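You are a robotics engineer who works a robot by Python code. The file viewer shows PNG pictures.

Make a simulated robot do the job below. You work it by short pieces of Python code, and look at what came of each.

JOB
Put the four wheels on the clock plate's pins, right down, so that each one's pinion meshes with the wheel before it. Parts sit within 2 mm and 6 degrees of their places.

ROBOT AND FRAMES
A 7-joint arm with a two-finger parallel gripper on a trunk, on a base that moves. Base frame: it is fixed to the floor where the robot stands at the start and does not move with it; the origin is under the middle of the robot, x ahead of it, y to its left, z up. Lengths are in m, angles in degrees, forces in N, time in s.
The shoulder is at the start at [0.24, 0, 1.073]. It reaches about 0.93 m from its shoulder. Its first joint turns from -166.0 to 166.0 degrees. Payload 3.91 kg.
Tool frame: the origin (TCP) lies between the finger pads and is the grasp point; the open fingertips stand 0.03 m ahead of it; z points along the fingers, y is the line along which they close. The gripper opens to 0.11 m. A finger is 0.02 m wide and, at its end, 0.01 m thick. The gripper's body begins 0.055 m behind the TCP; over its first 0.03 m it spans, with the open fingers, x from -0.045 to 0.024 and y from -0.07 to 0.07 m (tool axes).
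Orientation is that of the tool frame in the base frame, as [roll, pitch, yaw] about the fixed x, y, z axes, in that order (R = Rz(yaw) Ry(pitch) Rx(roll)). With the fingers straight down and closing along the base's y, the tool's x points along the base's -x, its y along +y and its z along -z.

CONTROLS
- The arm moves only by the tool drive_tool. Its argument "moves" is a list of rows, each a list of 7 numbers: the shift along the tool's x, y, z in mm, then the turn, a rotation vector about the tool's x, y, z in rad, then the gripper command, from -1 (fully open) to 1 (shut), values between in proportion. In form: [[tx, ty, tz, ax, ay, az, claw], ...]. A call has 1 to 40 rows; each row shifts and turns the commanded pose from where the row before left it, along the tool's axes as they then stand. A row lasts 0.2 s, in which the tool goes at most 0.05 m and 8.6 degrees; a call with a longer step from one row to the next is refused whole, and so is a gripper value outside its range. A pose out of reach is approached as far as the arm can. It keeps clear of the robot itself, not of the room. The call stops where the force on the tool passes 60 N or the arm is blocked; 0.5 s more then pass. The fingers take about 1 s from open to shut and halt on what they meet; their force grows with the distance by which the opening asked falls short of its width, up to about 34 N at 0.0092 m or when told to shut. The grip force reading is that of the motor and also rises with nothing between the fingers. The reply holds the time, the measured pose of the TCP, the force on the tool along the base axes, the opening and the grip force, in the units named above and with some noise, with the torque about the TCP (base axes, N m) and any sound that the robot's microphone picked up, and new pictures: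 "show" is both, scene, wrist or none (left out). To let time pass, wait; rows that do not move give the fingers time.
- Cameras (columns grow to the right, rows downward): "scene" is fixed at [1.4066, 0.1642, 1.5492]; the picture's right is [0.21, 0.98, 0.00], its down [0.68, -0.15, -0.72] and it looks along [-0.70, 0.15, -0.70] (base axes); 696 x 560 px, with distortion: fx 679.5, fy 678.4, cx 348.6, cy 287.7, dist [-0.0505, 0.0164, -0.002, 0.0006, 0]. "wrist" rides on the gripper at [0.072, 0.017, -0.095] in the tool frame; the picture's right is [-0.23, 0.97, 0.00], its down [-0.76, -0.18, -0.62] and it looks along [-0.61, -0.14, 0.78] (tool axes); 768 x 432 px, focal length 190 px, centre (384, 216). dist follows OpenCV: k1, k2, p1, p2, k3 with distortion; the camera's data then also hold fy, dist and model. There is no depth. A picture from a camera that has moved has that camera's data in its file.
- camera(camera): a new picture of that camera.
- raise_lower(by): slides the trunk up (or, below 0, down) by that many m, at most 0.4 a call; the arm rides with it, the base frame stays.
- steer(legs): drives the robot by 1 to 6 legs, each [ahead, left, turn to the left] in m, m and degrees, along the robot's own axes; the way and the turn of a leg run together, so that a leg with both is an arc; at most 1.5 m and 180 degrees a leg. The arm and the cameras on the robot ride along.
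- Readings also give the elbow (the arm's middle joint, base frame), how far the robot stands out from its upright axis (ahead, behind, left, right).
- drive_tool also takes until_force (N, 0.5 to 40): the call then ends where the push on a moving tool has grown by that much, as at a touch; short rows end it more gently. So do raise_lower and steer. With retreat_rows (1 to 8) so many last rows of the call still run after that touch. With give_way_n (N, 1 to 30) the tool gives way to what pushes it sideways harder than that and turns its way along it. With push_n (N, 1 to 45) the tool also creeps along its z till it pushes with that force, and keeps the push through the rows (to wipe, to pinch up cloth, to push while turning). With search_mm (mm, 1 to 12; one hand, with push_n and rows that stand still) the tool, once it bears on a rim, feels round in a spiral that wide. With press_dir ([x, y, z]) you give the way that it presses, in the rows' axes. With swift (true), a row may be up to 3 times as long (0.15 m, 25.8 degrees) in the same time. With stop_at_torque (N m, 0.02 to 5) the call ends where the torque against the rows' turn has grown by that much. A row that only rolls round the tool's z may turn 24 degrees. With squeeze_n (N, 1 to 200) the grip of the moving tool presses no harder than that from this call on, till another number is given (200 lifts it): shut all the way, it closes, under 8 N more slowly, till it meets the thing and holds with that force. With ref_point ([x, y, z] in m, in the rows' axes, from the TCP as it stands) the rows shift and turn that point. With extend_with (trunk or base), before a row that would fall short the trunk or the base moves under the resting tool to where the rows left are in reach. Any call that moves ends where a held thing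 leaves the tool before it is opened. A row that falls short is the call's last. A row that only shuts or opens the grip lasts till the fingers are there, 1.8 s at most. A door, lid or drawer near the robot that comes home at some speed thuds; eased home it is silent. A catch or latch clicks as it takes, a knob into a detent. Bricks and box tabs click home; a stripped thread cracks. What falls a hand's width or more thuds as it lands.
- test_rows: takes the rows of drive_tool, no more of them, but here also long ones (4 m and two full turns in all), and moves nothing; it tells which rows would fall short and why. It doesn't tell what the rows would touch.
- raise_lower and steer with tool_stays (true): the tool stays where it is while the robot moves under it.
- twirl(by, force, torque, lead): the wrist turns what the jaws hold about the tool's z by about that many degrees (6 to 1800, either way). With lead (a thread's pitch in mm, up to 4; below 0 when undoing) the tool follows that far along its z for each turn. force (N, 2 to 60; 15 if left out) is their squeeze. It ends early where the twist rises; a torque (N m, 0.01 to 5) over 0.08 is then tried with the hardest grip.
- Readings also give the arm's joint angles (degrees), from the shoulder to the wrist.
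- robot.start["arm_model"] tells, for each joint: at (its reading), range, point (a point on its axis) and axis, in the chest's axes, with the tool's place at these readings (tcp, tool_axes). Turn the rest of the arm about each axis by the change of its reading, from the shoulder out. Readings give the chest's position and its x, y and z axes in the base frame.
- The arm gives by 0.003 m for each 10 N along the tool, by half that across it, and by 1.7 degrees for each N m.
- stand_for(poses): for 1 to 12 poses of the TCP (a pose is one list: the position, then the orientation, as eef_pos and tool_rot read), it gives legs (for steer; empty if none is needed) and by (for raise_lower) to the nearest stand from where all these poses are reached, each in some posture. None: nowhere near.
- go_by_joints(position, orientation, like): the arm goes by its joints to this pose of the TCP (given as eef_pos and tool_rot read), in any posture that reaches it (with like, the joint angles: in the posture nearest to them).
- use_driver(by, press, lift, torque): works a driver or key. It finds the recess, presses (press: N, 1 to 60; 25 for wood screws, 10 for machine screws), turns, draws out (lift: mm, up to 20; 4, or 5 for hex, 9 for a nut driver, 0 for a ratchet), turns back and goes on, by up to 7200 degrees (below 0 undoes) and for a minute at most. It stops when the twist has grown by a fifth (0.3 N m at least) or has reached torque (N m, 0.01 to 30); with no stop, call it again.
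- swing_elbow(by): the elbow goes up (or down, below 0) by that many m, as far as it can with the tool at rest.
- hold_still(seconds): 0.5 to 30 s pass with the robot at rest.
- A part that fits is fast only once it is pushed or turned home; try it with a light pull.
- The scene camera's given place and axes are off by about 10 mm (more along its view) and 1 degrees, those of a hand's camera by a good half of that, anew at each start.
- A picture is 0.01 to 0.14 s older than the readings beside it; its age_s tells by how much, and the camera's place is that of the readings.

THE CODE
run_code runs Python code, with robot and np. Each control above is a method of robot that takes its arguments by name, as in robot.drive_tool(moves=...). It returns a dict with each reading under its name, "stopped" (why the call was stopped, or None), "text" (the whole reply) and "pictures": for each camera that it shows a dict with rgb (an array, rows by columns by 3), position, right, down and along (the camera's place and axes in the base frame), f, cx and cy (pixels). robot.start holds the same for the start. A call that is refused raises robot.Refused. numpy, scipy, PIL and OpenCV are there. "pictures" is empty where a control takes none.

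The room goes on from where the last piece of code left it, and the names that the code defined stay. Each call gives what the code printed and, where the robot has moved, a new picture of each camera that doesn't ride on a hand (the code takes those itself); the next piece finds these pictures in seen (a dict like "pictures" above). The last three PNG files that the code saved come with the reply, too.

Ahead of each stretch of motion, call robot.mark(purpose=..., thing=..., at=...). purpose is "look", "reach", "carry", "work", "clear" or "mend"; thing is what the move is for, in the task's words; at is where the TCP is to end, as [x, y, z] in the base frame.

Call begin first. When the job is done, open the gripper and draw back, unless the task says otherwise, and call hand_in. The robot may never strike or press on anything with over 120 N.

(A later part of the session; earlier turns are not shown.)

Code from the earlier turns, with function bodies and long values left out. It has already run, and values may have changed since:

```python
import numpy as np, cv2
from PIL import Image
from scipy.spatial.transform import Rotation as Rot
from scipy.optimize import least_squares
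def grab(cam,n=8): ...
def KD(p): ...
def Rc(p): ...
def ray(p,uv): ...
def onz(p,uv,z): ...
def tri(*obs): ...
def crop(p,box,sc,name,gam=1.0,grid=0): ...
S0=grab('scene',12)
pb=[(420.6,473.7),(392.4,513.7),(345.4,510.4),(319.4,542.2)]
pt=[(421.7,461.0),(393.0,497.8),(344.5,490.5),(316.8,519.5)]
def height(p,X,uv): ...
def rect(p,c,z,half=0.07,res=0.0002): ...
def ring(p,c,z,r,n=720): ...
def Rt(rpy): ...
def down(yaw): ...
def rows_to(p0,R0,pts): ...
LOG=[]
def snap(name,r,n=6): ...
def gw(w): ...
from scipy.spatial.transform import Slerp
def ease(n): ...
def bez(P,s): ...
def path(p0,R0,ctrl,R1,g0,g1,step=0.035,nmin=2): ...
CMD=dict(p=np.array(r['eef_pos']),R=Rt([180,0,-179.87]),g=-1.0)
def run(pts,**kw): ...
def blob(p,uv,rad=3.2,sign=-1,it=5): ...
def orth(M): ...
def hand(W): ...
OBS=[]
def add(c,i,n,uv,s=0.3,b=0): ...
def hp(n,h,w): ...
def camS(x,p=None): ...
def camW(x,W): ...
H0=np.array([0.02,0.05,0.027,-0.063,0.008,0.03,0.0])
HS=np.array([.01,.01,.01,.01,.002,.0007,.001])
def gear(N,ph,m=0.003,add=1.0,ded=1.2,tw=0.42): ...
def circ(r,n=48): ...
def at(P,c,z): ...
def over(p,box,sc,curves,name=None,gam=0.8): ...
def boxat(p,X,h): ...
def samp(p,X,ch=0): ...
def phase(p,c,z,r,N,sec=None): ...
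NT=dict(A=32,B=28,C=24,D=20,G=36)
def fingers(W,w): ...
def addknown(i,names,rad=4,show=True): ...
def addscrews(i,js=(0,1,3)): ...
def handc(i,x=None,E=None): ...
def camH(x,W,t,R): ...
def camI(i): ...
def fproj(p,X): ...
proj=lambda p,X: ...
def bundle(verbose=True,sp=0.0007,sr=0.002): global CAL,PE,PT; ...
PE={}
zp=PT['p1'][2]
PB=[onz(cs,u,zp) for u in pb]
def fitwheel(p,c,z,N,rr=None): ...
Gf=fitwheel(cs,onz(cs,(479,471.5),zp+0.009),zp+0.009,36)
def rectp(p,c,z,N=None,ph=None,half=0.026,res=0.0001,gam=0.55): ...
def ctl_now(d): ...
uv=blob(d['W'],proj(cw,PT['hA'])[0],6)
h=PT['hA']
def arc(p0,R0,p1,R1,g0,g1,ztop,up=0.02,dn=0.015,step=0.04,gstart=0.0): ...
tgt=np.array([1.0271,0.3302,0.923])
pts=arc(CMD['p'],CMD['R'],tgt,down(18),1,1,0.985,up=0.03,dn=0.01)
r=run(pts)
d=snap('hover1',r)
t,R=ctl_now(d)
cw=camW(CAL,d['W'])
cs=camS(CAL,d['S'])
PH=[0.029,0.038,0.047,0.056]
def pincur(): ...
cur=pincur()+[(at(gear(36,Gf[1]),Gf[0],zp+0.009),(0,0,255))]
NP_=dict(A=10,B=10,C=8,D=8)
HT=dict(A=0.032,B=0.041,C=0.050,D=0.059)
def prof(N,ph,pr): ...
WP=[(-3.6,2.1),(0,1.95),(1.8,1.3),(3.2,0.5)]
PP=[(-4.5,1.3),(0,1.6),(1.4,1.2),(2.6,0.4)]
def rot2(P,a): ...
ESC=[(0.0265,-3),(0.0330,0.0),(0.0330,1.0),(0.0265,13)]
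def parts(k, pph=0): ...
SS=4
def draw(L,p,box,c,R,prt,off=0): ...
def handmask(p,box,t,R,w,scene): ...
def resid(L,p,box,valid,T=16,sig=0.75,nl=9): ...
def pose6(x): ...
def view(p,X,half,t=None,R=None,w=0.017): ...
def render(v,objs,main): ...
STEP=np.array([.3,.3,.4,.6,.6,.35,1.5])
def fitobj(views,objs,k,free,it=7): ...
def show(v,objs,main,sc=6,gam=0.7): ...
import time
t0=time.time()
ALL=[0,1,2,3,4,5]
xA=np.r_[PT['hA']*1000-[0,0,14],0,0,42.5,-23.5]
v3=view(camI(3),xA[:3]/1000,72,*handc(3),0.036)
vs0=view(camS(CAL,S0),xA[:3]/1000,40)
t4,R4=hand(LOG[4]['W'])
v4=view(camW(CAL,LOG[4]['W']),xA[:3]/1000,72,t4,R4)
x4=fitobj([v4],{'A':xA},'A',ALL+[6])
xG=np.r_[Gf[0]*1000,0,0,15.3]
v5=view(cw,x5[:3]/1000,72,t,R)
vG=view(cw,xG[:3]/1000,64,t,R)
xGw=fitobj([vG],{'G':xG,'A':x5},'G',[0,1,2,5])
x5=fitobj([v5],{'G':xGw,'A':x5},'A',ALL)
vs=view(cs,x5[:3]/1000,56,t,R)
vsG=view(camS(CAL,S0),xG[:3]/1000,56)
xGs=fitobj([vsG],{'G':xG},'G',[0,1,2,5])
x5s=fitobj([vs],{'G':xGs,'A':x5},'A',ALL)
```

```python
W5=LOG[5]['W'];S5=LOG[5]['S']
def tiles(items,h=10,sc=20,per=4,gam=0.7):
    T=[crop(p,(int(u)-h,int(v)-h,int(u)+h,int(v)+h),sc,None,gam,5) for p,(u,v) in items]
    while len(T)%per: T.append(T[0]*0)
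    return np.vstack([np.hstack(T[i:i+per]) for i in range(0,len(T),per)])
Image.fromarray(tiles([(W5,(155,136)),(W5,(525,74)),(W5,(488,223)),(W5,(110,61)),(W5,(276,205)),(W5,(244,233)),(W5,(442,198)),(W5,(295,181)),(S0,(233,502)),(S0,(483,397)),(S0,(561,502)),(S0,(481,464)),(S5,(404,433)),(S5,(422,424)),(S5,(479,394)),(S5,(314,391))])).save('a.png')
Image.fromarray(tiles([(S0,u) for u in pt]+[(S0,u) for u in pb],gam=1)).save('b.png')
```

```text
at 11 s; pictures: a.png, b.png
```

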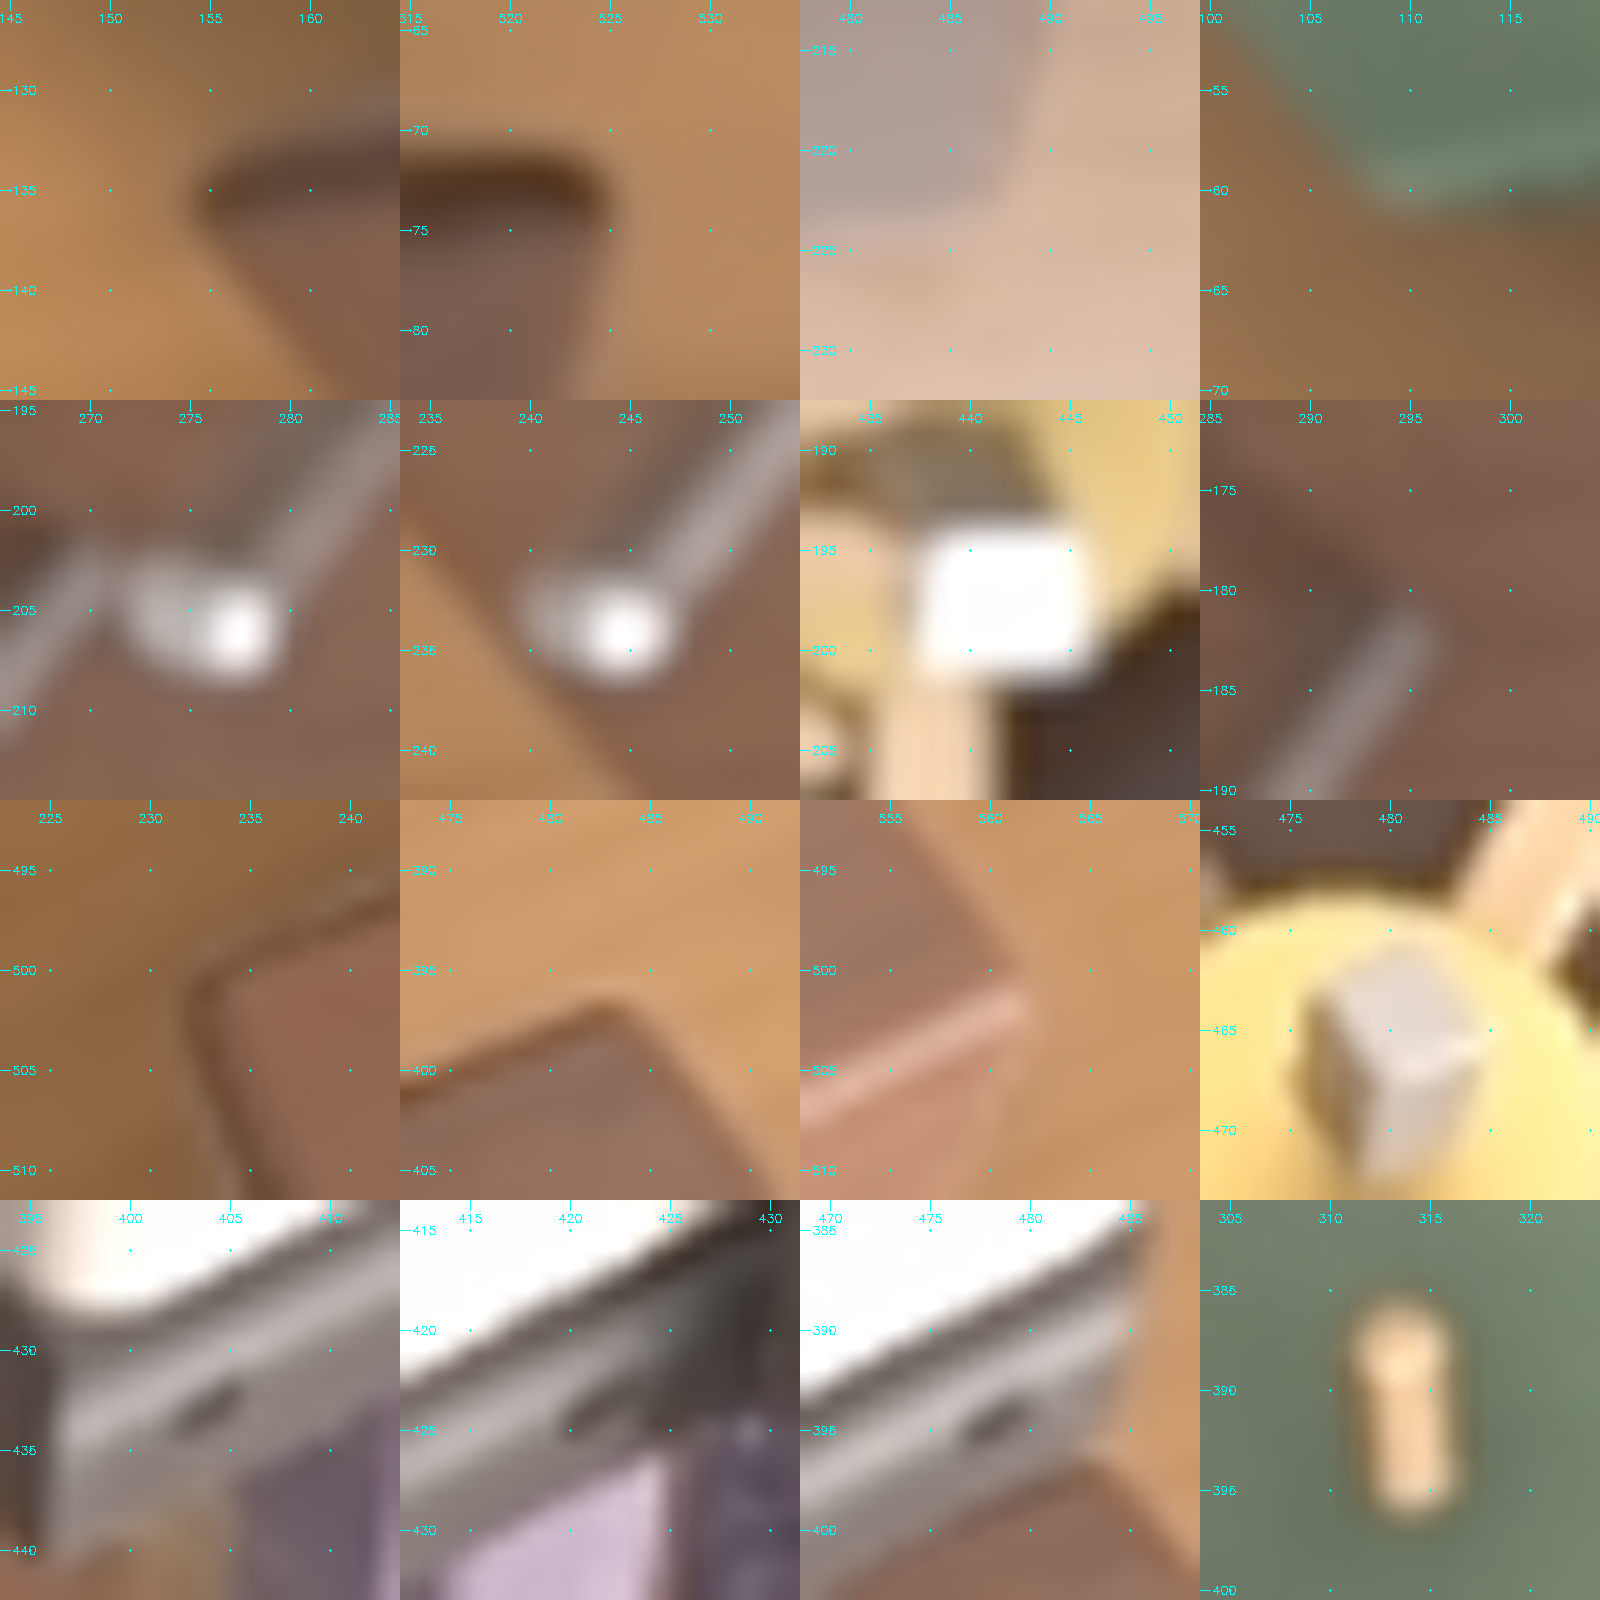

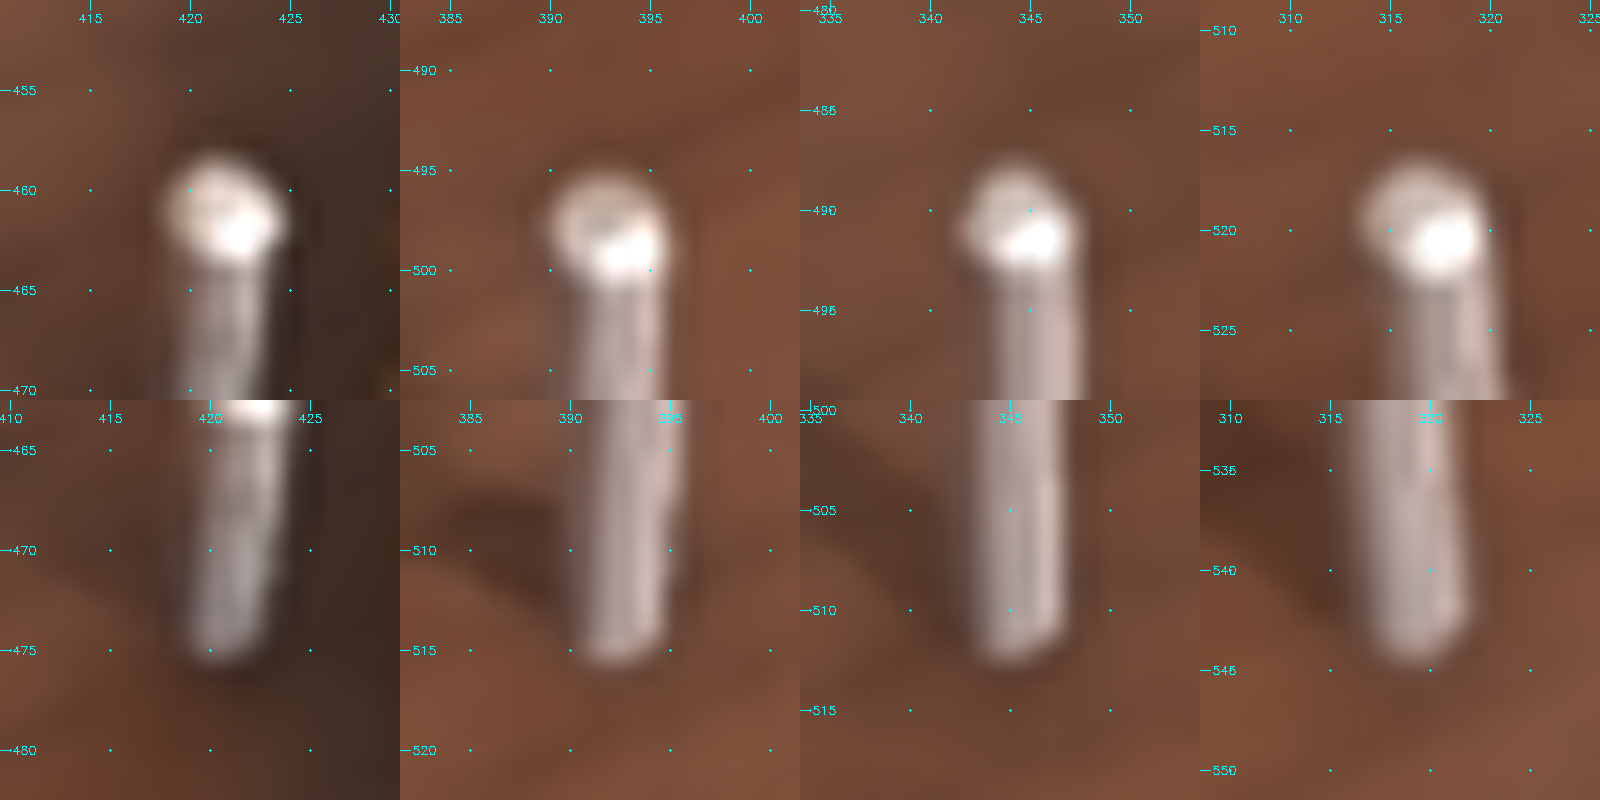

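```python
OBS=[o for o in OBS if not(o[0]=='S' and o[2] in('p1','p2','t1'))]
for n,s,w,sg in [('p1',(232.2,500.2),(154.5,137.6),0.5),('p2',(483.7,396.7),(524.6,74.8),0.5),('p3',(561.8,501.3),(487.3,222.8),0.5),('g',(480.8,464.2),(441.7,197.5),0.25),('t1',(421.6,461.1),None,.2),('t2',(392.9,497.9),None,.2),('t3',(344.4,490.6),(275.4,205.3),.25),('t4',(316.6,519.5),(243.4,233.4),.25),('b1',(420.3,473.6),None,.3),('b2',(392.0,513.7),None,.3),('b3',(345.1,510.3),(294,182.6),.4),('b4',(319.1,542.2),None,.3)]:
    add('S',0,n,s,sg)
    if w: add('W',5,n,w,sg)
add('W',5,'m2',(108.8,60.3),0.8)
add('S',5,'@s0',(404,432.9),0.35); add('S',5,'@s3',(478.3,394.5),0.35); add('S',5,'@s1',(421.3,424.0),0.6)
addknown(4,['hB','hC','hD'])
for i in range(4): PT['b%d'%(i+1)]=PB[i]; PT['t%d'%(i+1)]=PB[i]+[0,0,PH[i]]
def handm(i):
    t,R=hand(LOG[i]['W']); r=LOG[i]['r']
    return (t+r['eef_pos'])/2,Rot.concatenate([Rot.from_matrix(R),Rt(r['tool_rot'])]).mean([2,1]).as_matrix()
HM={}
def handc(i,x=None,E=None):
    if i not in HM: HM[i]=handm(i)
    t,R=HM[i]; e=(E if E is not None else PE).get(i,np.zeros(6))
    return t+e[:3],Rot.from_rotvec(e[3:]).as_matrix()@R
def cons(P):
    zm=np.array([P['m%d'%k][2] for k in(1,2,3,4)]); zh=np.array([P['h'+k][2] for k in 'ABCD'])-np.arange(4)*0.009
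    zq=np.array([P[n][2] for n in('p1','p2','p3')])+0.0004; zq=np.r_[zq,[P['b%d'%k][2] for k in(1,2,3,4)]]
    T=np.array([P['t%d'%k] for k in(1,2,3,4)]);B=np.array([P['b%d'%k] for k in(1,2,3,4)]); zt=T[:,2]-np.arange(4)*0.009
    ds=np.linalg.norm(np.diff(np.vstack([P['g'],T])[:,:2],axis=0),axis=1)-[.069,.063,.054,.048]
    return np.r_[(zm-zm.mean())/2e-4,(zh-zh.mean())/2e-4,(zq-zq.mean())/2e-4,(T-B)[:,:2].ravel()/1e-4,(zt-zt.mean())/2e-4,(ds-ds.mean())/1.5e-4,ds.mean()/3e-4]
def bundle(verbose=True,sp=0.0006,sr=0.0015):
    global CAL,PT,PE
    names=sorted({o[2] for o in OBS if o[2][0]!='@'}); ids=sorted({o[1] for o in OBS}); n3=3*len(names)
    X0=[PT[n] if n in PT else tri(*[(camS(CAL) if c=='S' else camW(CAL,LOG[i][c]),uv) for c,i,m,uv,s in OBS if m==n])[0] for n in names]
    x0=np.r_[CAL[:19],np.ravel(X0),np.ravel([PE.get(i,np.zeros(6)) for i in ids])]
    def f(x,raw=False):
        P=dict(zip(names,x[19:19+n3].reshape(-1,3))); EE=x[19+n3:].reshape(-1,6); E=dict(zip(ids,EE))
        HH={i:handc(i,x,E) for i in ids}; cs=camS(x); cw={i:camH(x,LOG[i]['W'],*HH[i]) for i in ids}
        res=[]
        for c,i,n,uv,s in OBS:
            if n[0]=='@':
                t,R=HH[i]; X=t+R@hp(n,x[12:19],LOG[i]['r']['width'])
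            else: X=P[n]
            e=proj(cs if c=='S' else cw[i],X)[0]-uv
            res.append(e if raw else e/s)
        if raw: return res
        return np.r_[np.ravel(res),x[:3]/0.012,x[3:6]/0.017,x[6:9]/0.006,x[9:12]/0.01,(x[12:19]-H0)/HS,cons(P),EE[:,:3].ravel()/sp,EE[:,3:].ravel()/sr]
    r=least_squares(f,x0,x_scale=0.001,loss='soft_l1',f_scale=2,max_nfev=12); CAL=r.x[:19]; PT=dict(zip(names,r.x[19:19+n3].reshape(-1,3))); PE=dict(zip(ids,r.x[19+n3:].reshape(-1,6)))
    sd=np.sqrt(np.diag(np.linalg.inv(r.jac.T@r.jac)))
    print('cost',r.cost,len(r.fun)-len(x0)); print('scene',(r.x[:6]*1000).round(1),(sd[:6]*1000).round(1)); print('wrist',(r.x[6:12]*1000).round(1),(sd[6:12]*1000).round(1)); print('hand',(r.x[12:19]*1000).round(1))
    for n,s in zip(names,sd[19:19+n3].reshape(-1,3)): print(n,PT[n].round(4),(s*1000).round(1))
    for i in ids: print('pose',i,LOG[i]['name'],(PE[i]*1000).round(1),handc(i)[0].round(4),'cam',hand(LOG[i]['W'])[0].round(4),'eef',LOG[i]['r']['eef_pos'])
    if verbose:
        for o,e in zip(OBS,f(r.x,True)):
            if np.abs(e).max()>1.5*o[4]: print(o[:3],e.round(2))
np.set_printoptions(suppress=True,linewidth=160)
bundle()
t,R=handc(5); cw=camI(5); cs=camS(CAL,S5)
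v5=view(cw,x5[:3]/1000,72,t,R); vs=view(cs,x5[:3]/1000,56,t,R); vG=view(cw,xG[:3]/1000,64,t,R); vsG=view(camS(CAL,S0),xG[:3]/1000,56)
xGw=fitobj([vG],{'G':xGw,'A':x5},'G',[0,1,2,5]); xGs=fitobj([vsG],{'G':xGw},'G',[0,1,5])
x5w=fitobj([v5],{'G':xGw,'A':x5},'A',ALL+[6]); x5b=fitobj([v5,vs],{'G':xGw,'A':x5},'A',ALL+[6]); print('in hand',R.T@(x5b[:3]-t*1000))
```

```text
hB [-2.85 -0.46]
hC [-0.27 -0.74]
hD [-1.77 -0.84]
cost 29.68810064834083 138
scene [ 12.1   5.   16.2 -13.5  -8.3   9.1] [1.2 1.6 2.3 1.6 2.1 1.6]
wrist [ 11.1   6.6 -10.6   0.3   0.4  -2.1] [0.3 0.2 1.5 1.3 2.1 1.6]
hand [ 23.5  45.9  25.2 -65.7   8.7  30.2   1.4]
b1 [1.0274 0.3294 0.8339] [0.6 0.5 1.6]
b2 [1.0704 0.2834 0.8339] [0.6 0.5 1.6]
b3 [1.0551 0.2317 0.834 ] [0.6 0.4 1.6]
b4 [1.0867 0.1957 0.8339] [0.6 0.5 1.6]
g [1.0449 0.3961 0.8603] [0.6 0.5 1.6]
hA [0.8666 0.2265 0.8405] [0.5 0.4 1.6]
hB [0.8266 0.4071 0.8495] [0.5 0.6 1.6]
hC [0.8891 0.1238 0.8586] [0.5 0.4 1.5]
hD [0.846  0.3192 0.8675] [0.5 0.4 1.6]
m1 [0.8445 0.0541 0.8083] [0.7 0.7 1.6]
m2 [0.96   0.0796 0.8084] [0.7 0.7 1.6]
m3 [0.8751 0.4677 0.8084] [0.8 0.8 1.6]
m4 [0.7588 0.4418 0.8084] [0.7 0.8 1.6]
p1 [1.0164 0.1053 0.8336] [0.8 0.7 1.6]
p2 [0.9369 0.442  0.8335] [0.7 0.7 1.6]
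p3 [1.0971 0.4808 0.8335] [0.9 0.9 1.6]
t1 [1.0274 0.3293 0.8624] [0.6 0.5 1.6]
t2 [1.0704 0.2834 0.8715] [0.6 0.5 1.6]
t3 [1.0551 0.2317 0.8804] [0.6 0.4 1.6]
t4 [1.0867 0.1957 0.8894] [0.6 0.5 1.6]
pose 0 start [ 0.1  0.4  0.3  0.2 -0.9  0.3] [0.4801 0.0389 1.1012] cam [0.4803 0.0389 1.1009] eef [0.4797, 0.0382, 1.1008]
pose 1 stand [-0.3 -0.5 -0.   0.   0.4 -0.2] [0.7214 0.1934 1.1013] cam [0.7216 0.1936 1.1016] eef [0.7218, 0.1942, 1.1011]
pose 2 overA [-0.2 -0.4 -0.9 -0.8  0.   0.9] [0.8607 0.2315 0.9451] cam [0.8609 0.232  0.9458] eef [0.8608, 0.2319, 0.9462]
pose 3 atA [ 0.3 -0.1  0.4  0.4  0.  -0.8] [0.8672 0.2263 0.8689] cam [0.8667 0.2263 0.8682] eef [0.8672, 0.2265, 0.8686]
pose 4 gripA [0.4 0.5 0.3 0.5 0.1 0.2] [0.8663 0.2265 0.8579] cam [0.8661 0.2261 0.8572] eef [0.8657, 0.226, 0.8581]
pose 5 hover1 [-0.2  0.2 -0.3 -0.   0.5 -0.2] [1.0268 0.3286 0.9233] cam [1.0269 0.3283 0.9247] eef [1.0272, 0.3284, 0.9227]
('S', 0, 'p1') [0.2  0.76]
('W', 5, 'b3') [-0.4  -0.65]
G [1044.06  395.42  844.81    0.      0.     15.35] rms 13.34 last 0.07
G [1045.5   395.7   844.81    0.      0.     15.34] rms 17.81 last 0.01
A [1026.47  328.69  891.56    0.56   -0.87   47.55  -21.98] rms 10.71 last 0.07
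A [1027.09  328.76  890.6     0.4    -0.87   47.52  -21.33] rms 13.63 last 0.15
in hand [-0.27566748  0.04847785 32.73902151]
at 11 s; pictures: none, as the robot has not moved
```

```python
def lower(dxy,yaw,dz,first=0.005,step=0.005,last=(0.003,0.002,0.002)):
    p0=CMD['p'].copy(); q=p0+[dxy[0],dxy[1],0]; R1=down(yaw) if np.isscalar(yaw) else yaw; sl=Slerp([0,1],Rot.concatenate([CMD['R'],R1]))
    pts=[(p0*0.3+q*0.7-[0,0,first*0.4],sl(0.6),CMD['g']),(q-[0,0,first],R1,CMD['g'])]
    rest=dz-first-sum(last); n=int(np.ceil(rest/step)); z=first
    for s in [rest/n]*n+list(last): z+=s; pts.append((q-[0,0,z],R1,CMD['g']))
    return pts
robot.mark(purpose='carry',thing='largest wheel',at=[1.0274,0.3294,0.884])
r=run(lower((0.0004,0.0006),14.2,0.040),until_force=7); print(r['text'])
d=snap('down1',r); i=len(LOG)-1; t,R=handc(i); print(t); cw=camI(i); cs=camS(CAL,d['S'])
xG=np.r_[1044.8,395.8,844.2,0,0,15.35]
x=np.r_[t*1000-[0,0,32.5],0,0,43.7,-21.7]
vw=view(cw,x[:3]/1000,72,t,R); vs=view(cs,x[:3]/1000,56,t,R)
x=fitobj([vw,vs],{'G':xG,'A':x},'A',ALL); print('in hand',R.T@(x[:3]-t*1000))
Image.fromarray(np.hstack([show(vw,{'G':xG,'A':x},'A',7),show(vs,{'G':xG,'A':x},'A',9)])).save('a.png')
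Image.fromarray(np.hstack([crop(cw,vw[1],7,None,0.7),crop(cs,vs[1],9,None,0.7)])).save('b.png')
```

```text
cmd [1.0275 0.3308 0.883 ] [ 180.     0.  -165.8] | stopped: None
{'clock': 13.0, 'eef_pos': [1.027, 0.3292, 0.8851], 'tool_rot': [179.8, 0.0, -165.8], 'contact_force': [-0.4, 0.0, 4.4], 'moment': [0.0, 0.05, 0.04], 'width': 0.0172, 'gripper_force': 30.1, 'joint angles': [25.6, 92.9, -90.6, 86.4, -87.0, 89.4, -133.3], 'elbow': [0.8215, 0.0347, 1.0928], 'chest position': [0.3821, 0.154, 1.0741]}
clock: 13.0
eef_pos: [1.027, 0.3292, 0.8851]
tool_rot: [179.8, 0.0, -165.8]
contact_force: [-0.4, 0.0, 4.4]
moment: [0.0, 0.05, 0.04]
width: 0.0172
gripper_force: 30.1
joint angles: [25.6, 92.9, -90.6, 86.4, -87.0, 89.4, -133.3]
elbow: [0.8215, 0.0347, 1.0928]
joints allow a turn about the tool's z of: [320.0, -40.0]
trunk travel left (down, up): [-0.588, 0.094]
robot x, y, heading: [0.2411, 0.1532, 0.2]
stands out: [0.835, 0.34, 0.34, 0.34]
chest position: [0.3821, 0.154, 1.0741]
chest axes: [[1.0, 0.0023, 0.0004], [-0.0023, 1.0, 0.0001], [-0.0004, -0.0001, 1.0]]
[1.02685305 0.32931416 0.88575709]
A [1027.18  329.53  852.75    0.31   -0.29   43.67  -21.7 ] rms 13.43 last 0.05
in hand [-0.36972196 -0.00812932 33.00707054]
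at 13 s; pictures: scene
```

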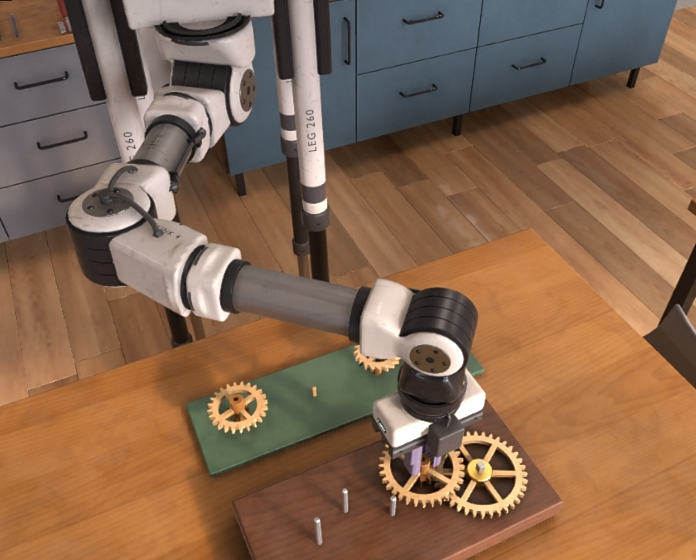

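```python
Image.fromarray(np.hstack([crop(cw,vw[1],7,None,0.7),crop(cs,vs[1],9,None,0.7)])).resize((1600,800),Image.LANCZOS).save('b.png')
print(blob(d['W'],(378.3,203),6), 'face over plate',x[2]-PT['b1'][2]*1000,'face over mat before',(PT['hA'][2]-0.014-PT['m1'][2])*1000)
```

```text
(378.5061592579343, 202.8224202575618) face over plate 18.837662119931792 face over mat before 18.26018806643914
at 13 s; pictures: b.png
```

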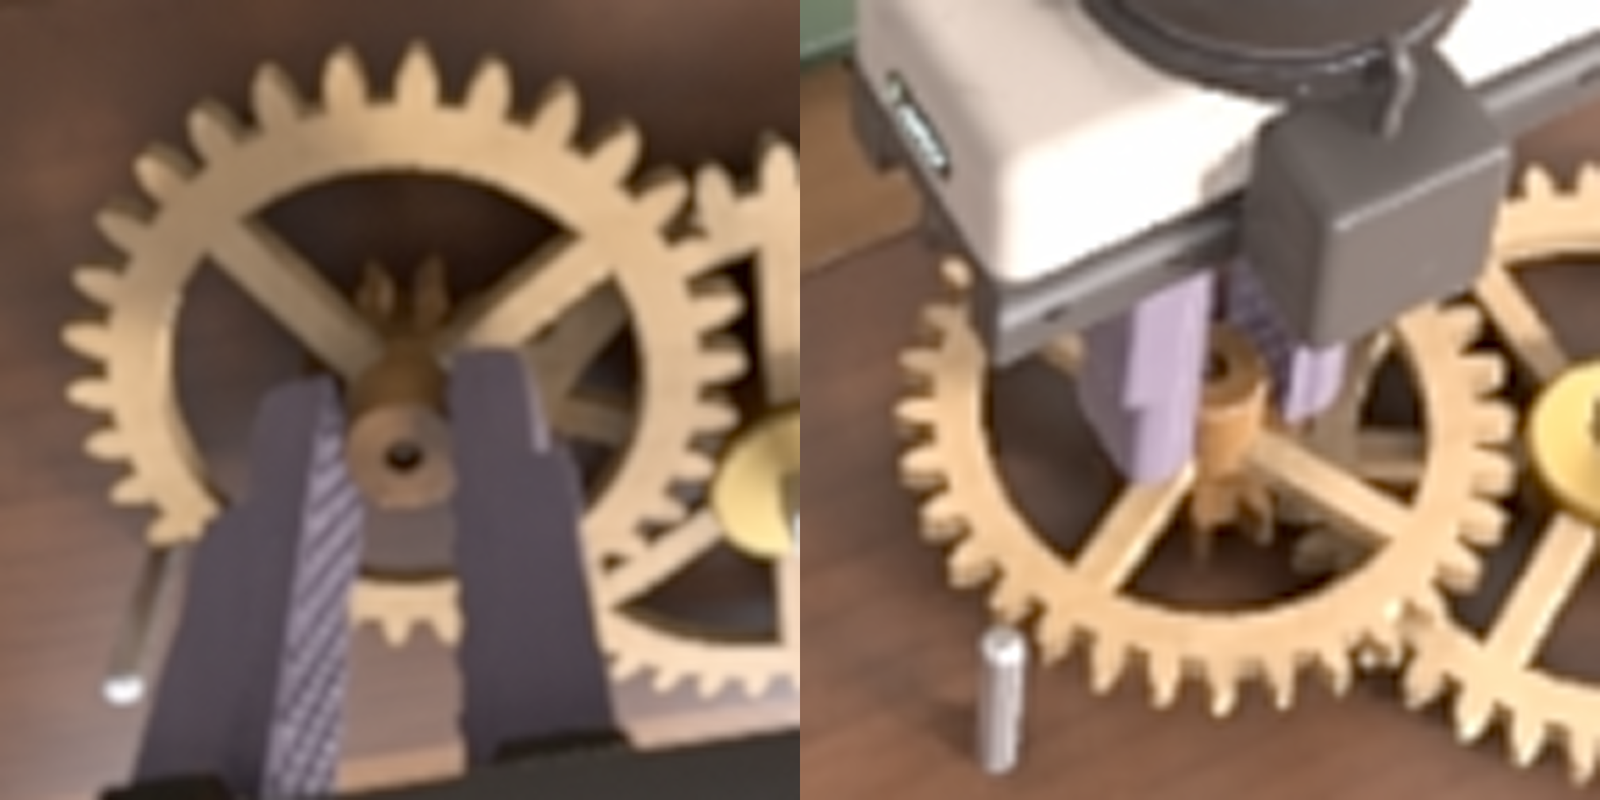

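```python
OBJ={'G':xG,'A':x}
XM={}
for k,sp in zip('BCD',(22.7,30.64,43.5)):
    x=np.r_[PT['h'+k]*1000-[0,0,14],0,0,sp,0]
    V=[view(camI(2),x[:3]/1000,64,*handc(2),0.05),view(camI(3),x[:3]/1000,96 if k=='B' else 64,*handc(3),0.036),view(camS(CAL,S0),x[:3]/1000,40)]
    x=fitobj(V,{k:x},k,[0,1,2,5]); XM[k]=x
    c=x[:3]/1000-[0,0,0.01]
    Vs=[view(camI(2),c,24),view(camI(3),c,32),view(camI(4),c,32),view(camS(CAL,S0),c,16)]
    phs=np.arange(0,360/NP_[k],3.)
    E=np.array([[ (resid(render(v,{k:np.r_[x[:6],ph]},k),*v,T=8)**2).sum() for ph in phs] for v in Vs]); E-=E.min(1,keepdims=True)
    print(phs); print((E/1000).round()); x[6]=phs[E.sum(0).argmin()]; print(k,x[6])
    rs=lambda a:cv2.resize(a,(384,384),interpolation=cv2.INTER_AREA)
    Image.fromarray(np.vstack([np.hstack([rs(show(v,{k:x},k,384//v[2].shape[0],0.55)) for v in Vs]),np.hstack([rs(crop(v[0],v[1],384//v[2].shape[0],None,0.55)) for v in Vs])])).save('p%s.png'%k)
```

```text
B [826.71 406.92 835.78   0.     0.    22.44   0.  ] rms 13.33 last 0.06
[ 0.  3.  6.  9. 12. 15. 18. 21. 24. 27. 30. 33.]
[[ 69.  88.  87.  77.  78.  72.  55.  30.  11.   0.  14.  41.]
 [142. 143. 129. 129. 138. 114.  59.   7.   0.  37.  83. 116.]
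 [ 92. 112. 111. 101. 107. 105.  73.  22.   0.  22.  28.  69.]
 [ 25.  14.   4.   0.   8.  24.  39.  44.  43.  35.  31.  29.]]
B 24.0
C [889.14 124.07 844.72   0.     0.    30.45   0.  ] rms 14.21 last 0.05
[ 0.  3.  6.  9. 12. 15. 18. 21. 24. 27. 30. 33. 36. 39. 42.]
[[16. 11.  7.  2.  0.  2.  8. 16. 20. 22. 23. 24. 24. 22. 21.]
 [14. 15. 13.  3.  0.  8. 22. 32. 36. 35. 35. 29. 23. 18. 13.]
 [ 3.  4.  5.  2.  0.  5. 16. 22. 22. 20. 14.  9.  5.  4.  3.]
 [ 8.  0.  3. 12. 27. 43. 55. 54. 41. 32. 35. 41. 44. 31. 19.]]
C 9.0
D [846.2  319.31 853.72   0.     0.    41.92   0.  ] rms 20.87 last 0.2
[ 0.  3.  6.  9. 12. 15. 18. 21. 24. 27. 30. 33. 36. 39. 42.]
[[29.  7.  0.  3. 28. 44. 63. 81. 87. 77. 76. 87. 82. 84. 66.]
 [ 6.  2.  0.  7. 26. 52. 67. 73. 84. 83. 69. 57. 51. 39. 21.]
 [21.  5.  0.  8. 23. 36. 41. 52. 53. 50. 45. 37. 33. 33. 30.]
 [ 0.  4. 12. 16. 20. 17. 10.  3.  5. 16. 26. 30. 23. 12.  2.]]
D 6.0
at 13 s; pictures: pB.png, pC.png, pD.png
```

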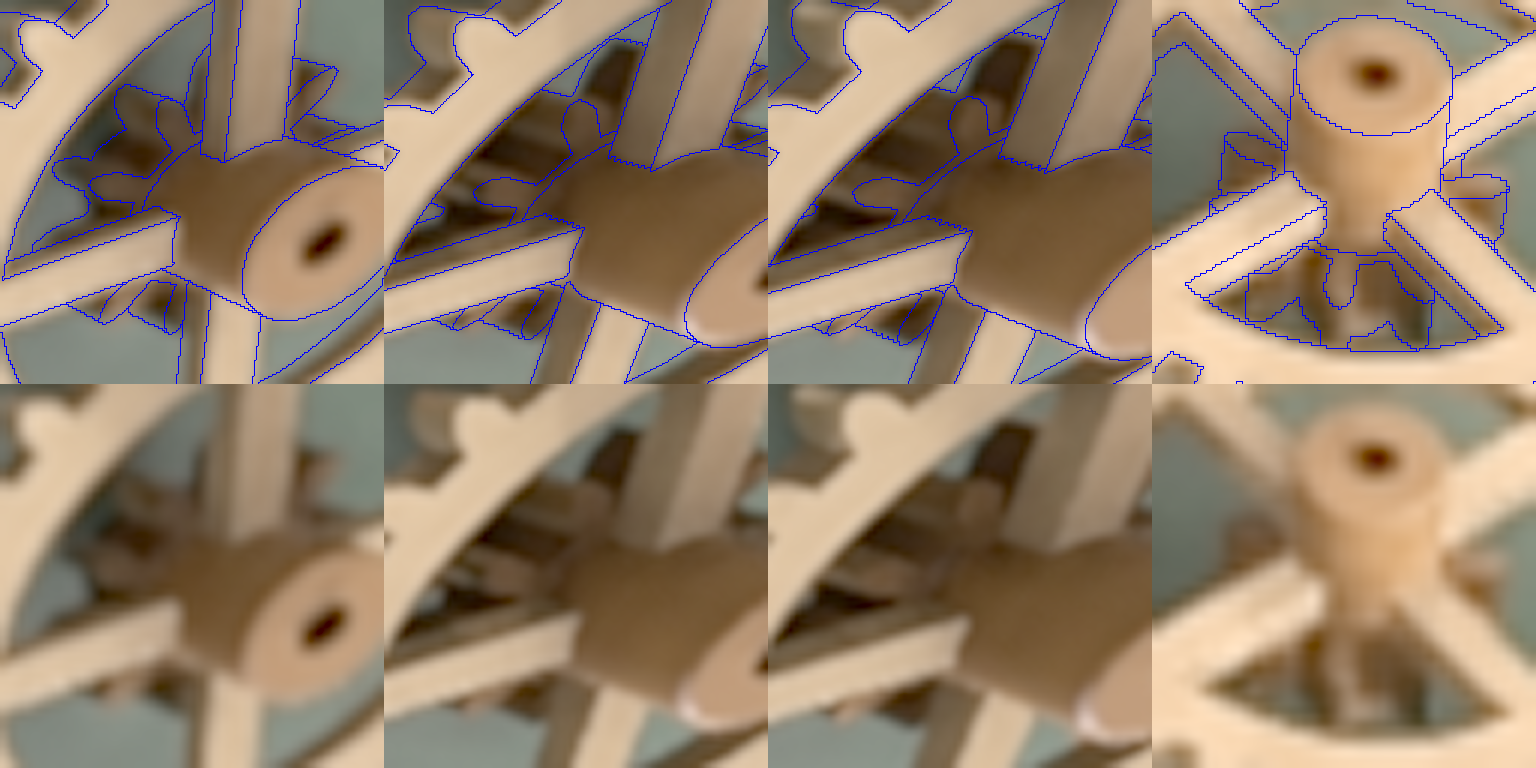

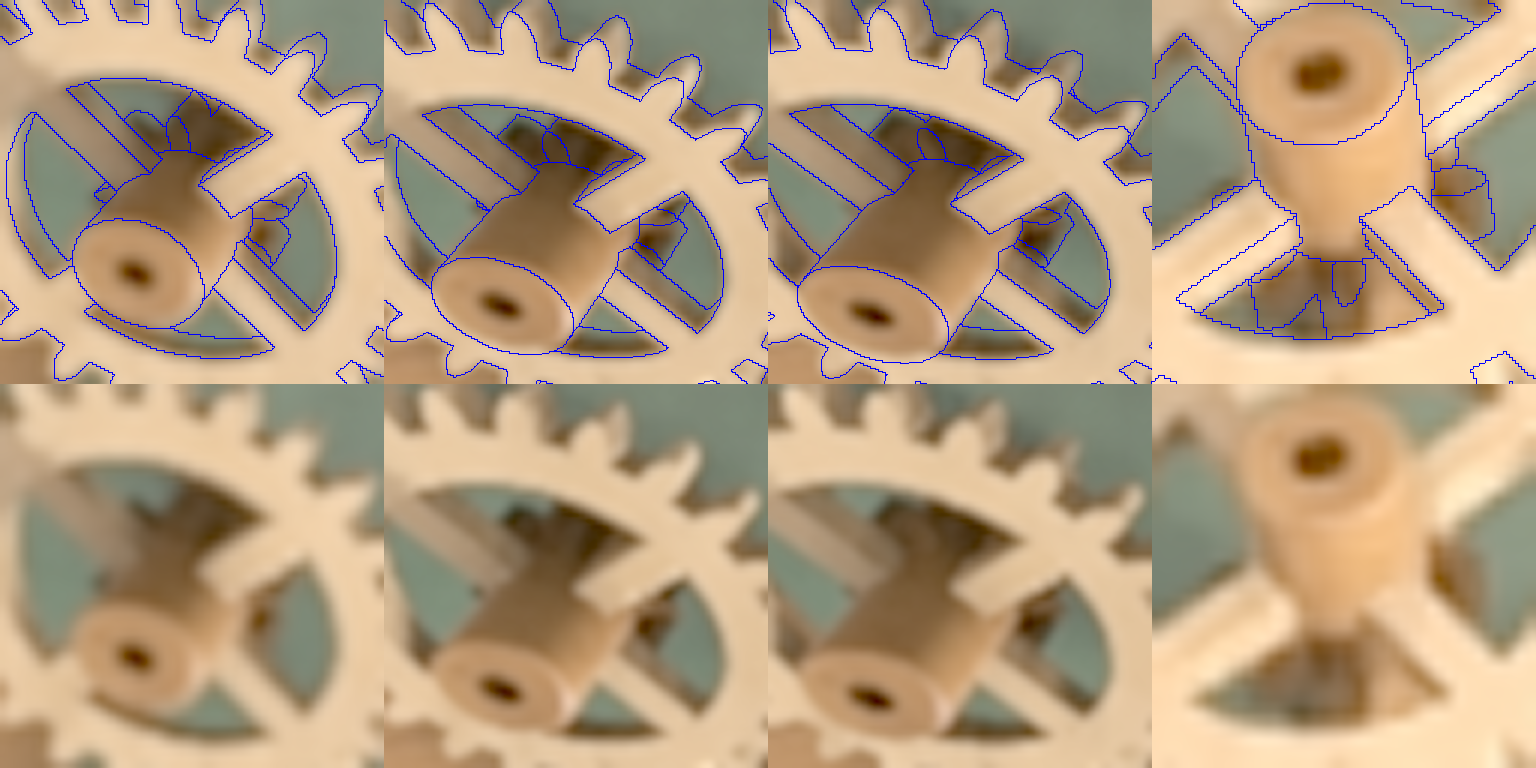

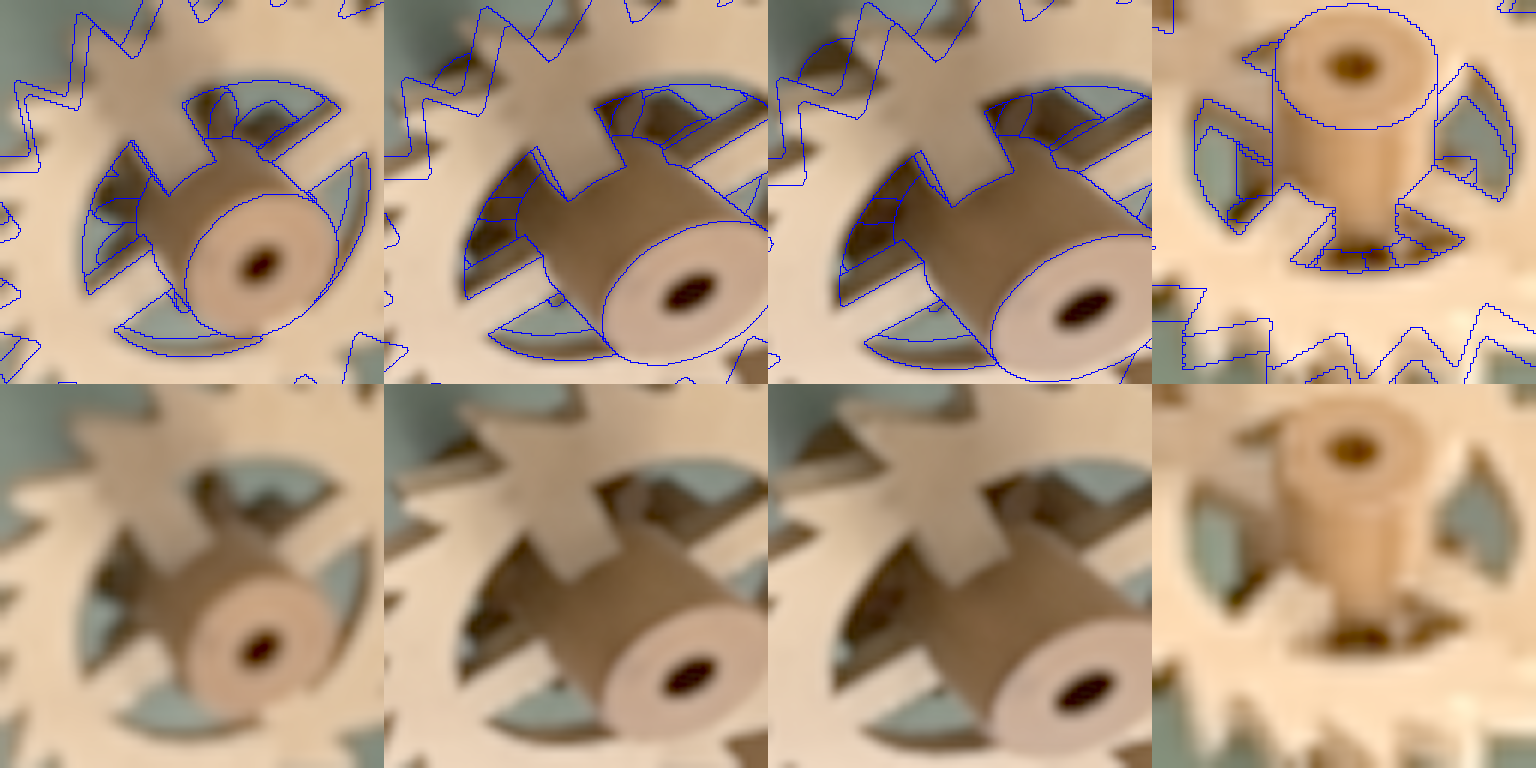

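```python
OFF=np.array([-0.0004,-0.0010,0.0003])
fl=lambda v:[round(float(a),4) for a in v]
def release_and_reach(prev,k,name,yaw,ztop):
    robot.mark(purpose='clear',thing=prev,at=fl(CMD['p']+OFF))
    run([(CMD['p'].copy(),CMD['R'],gw(0.036))])
    tgt=PT['h'+k]+[0,0,0.026]-OFF
    robot.mark(purpose='reach',thing=name,at=fl(PT['h'+k]+[0,0,0.0175]))
    pts=arc(CMD['p'],CMD['R'],tgt,down(yaw),CMD['g'],CMD['g'],ztop,up=0.022,dn=0.018)
    return run(pts)
def side(*ims,name='a.png',H=800):
    Image.fromarray(np.hstack([cv2.resize(a,(H,H),interpolation=cv2.INTER_AREA) for a in ims])).save(name)
def look_at_hub(r,k):
    d=snap('at'+k,r); i=len(LOG)-1; t,R=handc(i); cw=camI(i); cs=camS(CAL,d['S']); print('hand',t.round(4),'cam',hand(d['W'])[0].round(4))
    x=XM[k]; vw=view(cw,x[:3]/1000,72,t,R,0.036)
    y=fitobj([vw],{k:x},k,[0,1,2,5,6]); print('known',x.round(2),'face in hand',R.T@(y[:3]-t*1000),'by readings',R.T@(x[:3]-t*1000))
    uv=blob(d['W'],proj(cw,PT['h'+k])[0],6); print('hole',uv,'hub by hole',(onz(cw,uv,PT['h'+k][2])-t)*1000)
    v=view(cw,y[:3]/1000-[0,0,0.01],32,t,R,0.036); phs=np.arange(0,360/NP_[k],1.5)
    E=np.array([(resid(render(v,{k:np.r_[y[:6],ph]},k),*v,T=8)**2).sum() for ph in phs]); print(phs[E.argmin()],((E-E.min())/1000).round())
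    side(show(v,{k:y},k,12,0.55),crop(cw,v[1],12,None,0.55))
    side(show(vw,{k:y},k,6),crop(cs,boxat(cs,x[:3]/1000,50),8,None),name='b.png')
    return y
r=release_and_reach('largest wheel','B','second wheel',14,0.95)
yB=look_at_hub(r,'B')
```

```text
cmd [1.0275 0.3308 0.883 ] [ 180.     0.  -165.8] | stopped: None
{'clock': 14.2, 'eef_pos': [1.0269, 0.3292, 0.885], 'tool_rot': [179.8, -0.1, -165.8], 'contact_force': [-0.5, 0.7, 0.2], 'moment': [0.02, -0.01, 0.02], 'width': 0.0361, 'gripper_force': 0.1, 'joint angles': [25.6, 92.9, -90.6, 86.4, -87.0, 89.5, -133.3], 'elbow': [0.8212, 0.0315, 1.0927], 'chest position': [0.3824, 0.1541, 1.0739]}
cmd [0.827  0.4081 0.8752] [ 180.    0. -166.] | stopped: None
{'clock': 17.0, 'eef_pos': [0.827, 0.4076, 0.8761], 'tool_rot': [179.8, -0.1, -165.8], 'contact_force': [0.3, 0.2, 0.0], 'moment': [0.04, 0.03, -0.03], 'width': 0.0361, 'gripper_force': 0.0, 'joint angles': [23.4, 94.7, -91.6, 118.9, -86.7, 86.2, -98.7], 'elbow': [0.8263, 0.0449, 1.1021], 'chest position': [0.3824, 0.1541, 1.0739]}
hand [0.8261 0.4068 0.8758] cam [0.8251 0.4059 0.8755]
B [825.63 407.41 837.37   0.     0.    22.4   24.64] rms 8.56 last 0.08
known [826.71 406.92 835.78   0.     0.    22.44  24.  ] face in hand [ 0.20864238  0.65036286 38.44384033] by readings [-0.71586795 -0.09107415 40.02928273]
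hole (379.13150181680663, 198.26927720606858) hub by hole [  0.52118862   0.57814924 -26.264675  ]
24.0 [125. 139. 158. 170. 180. 183. 185. 183. 178. 168. 148. 118.  93.  60.  30.   9.   0.   5.  17.  35.  58.  71.  93. 111.]
at 17 s; pictures: scene, a.png, b.png
```

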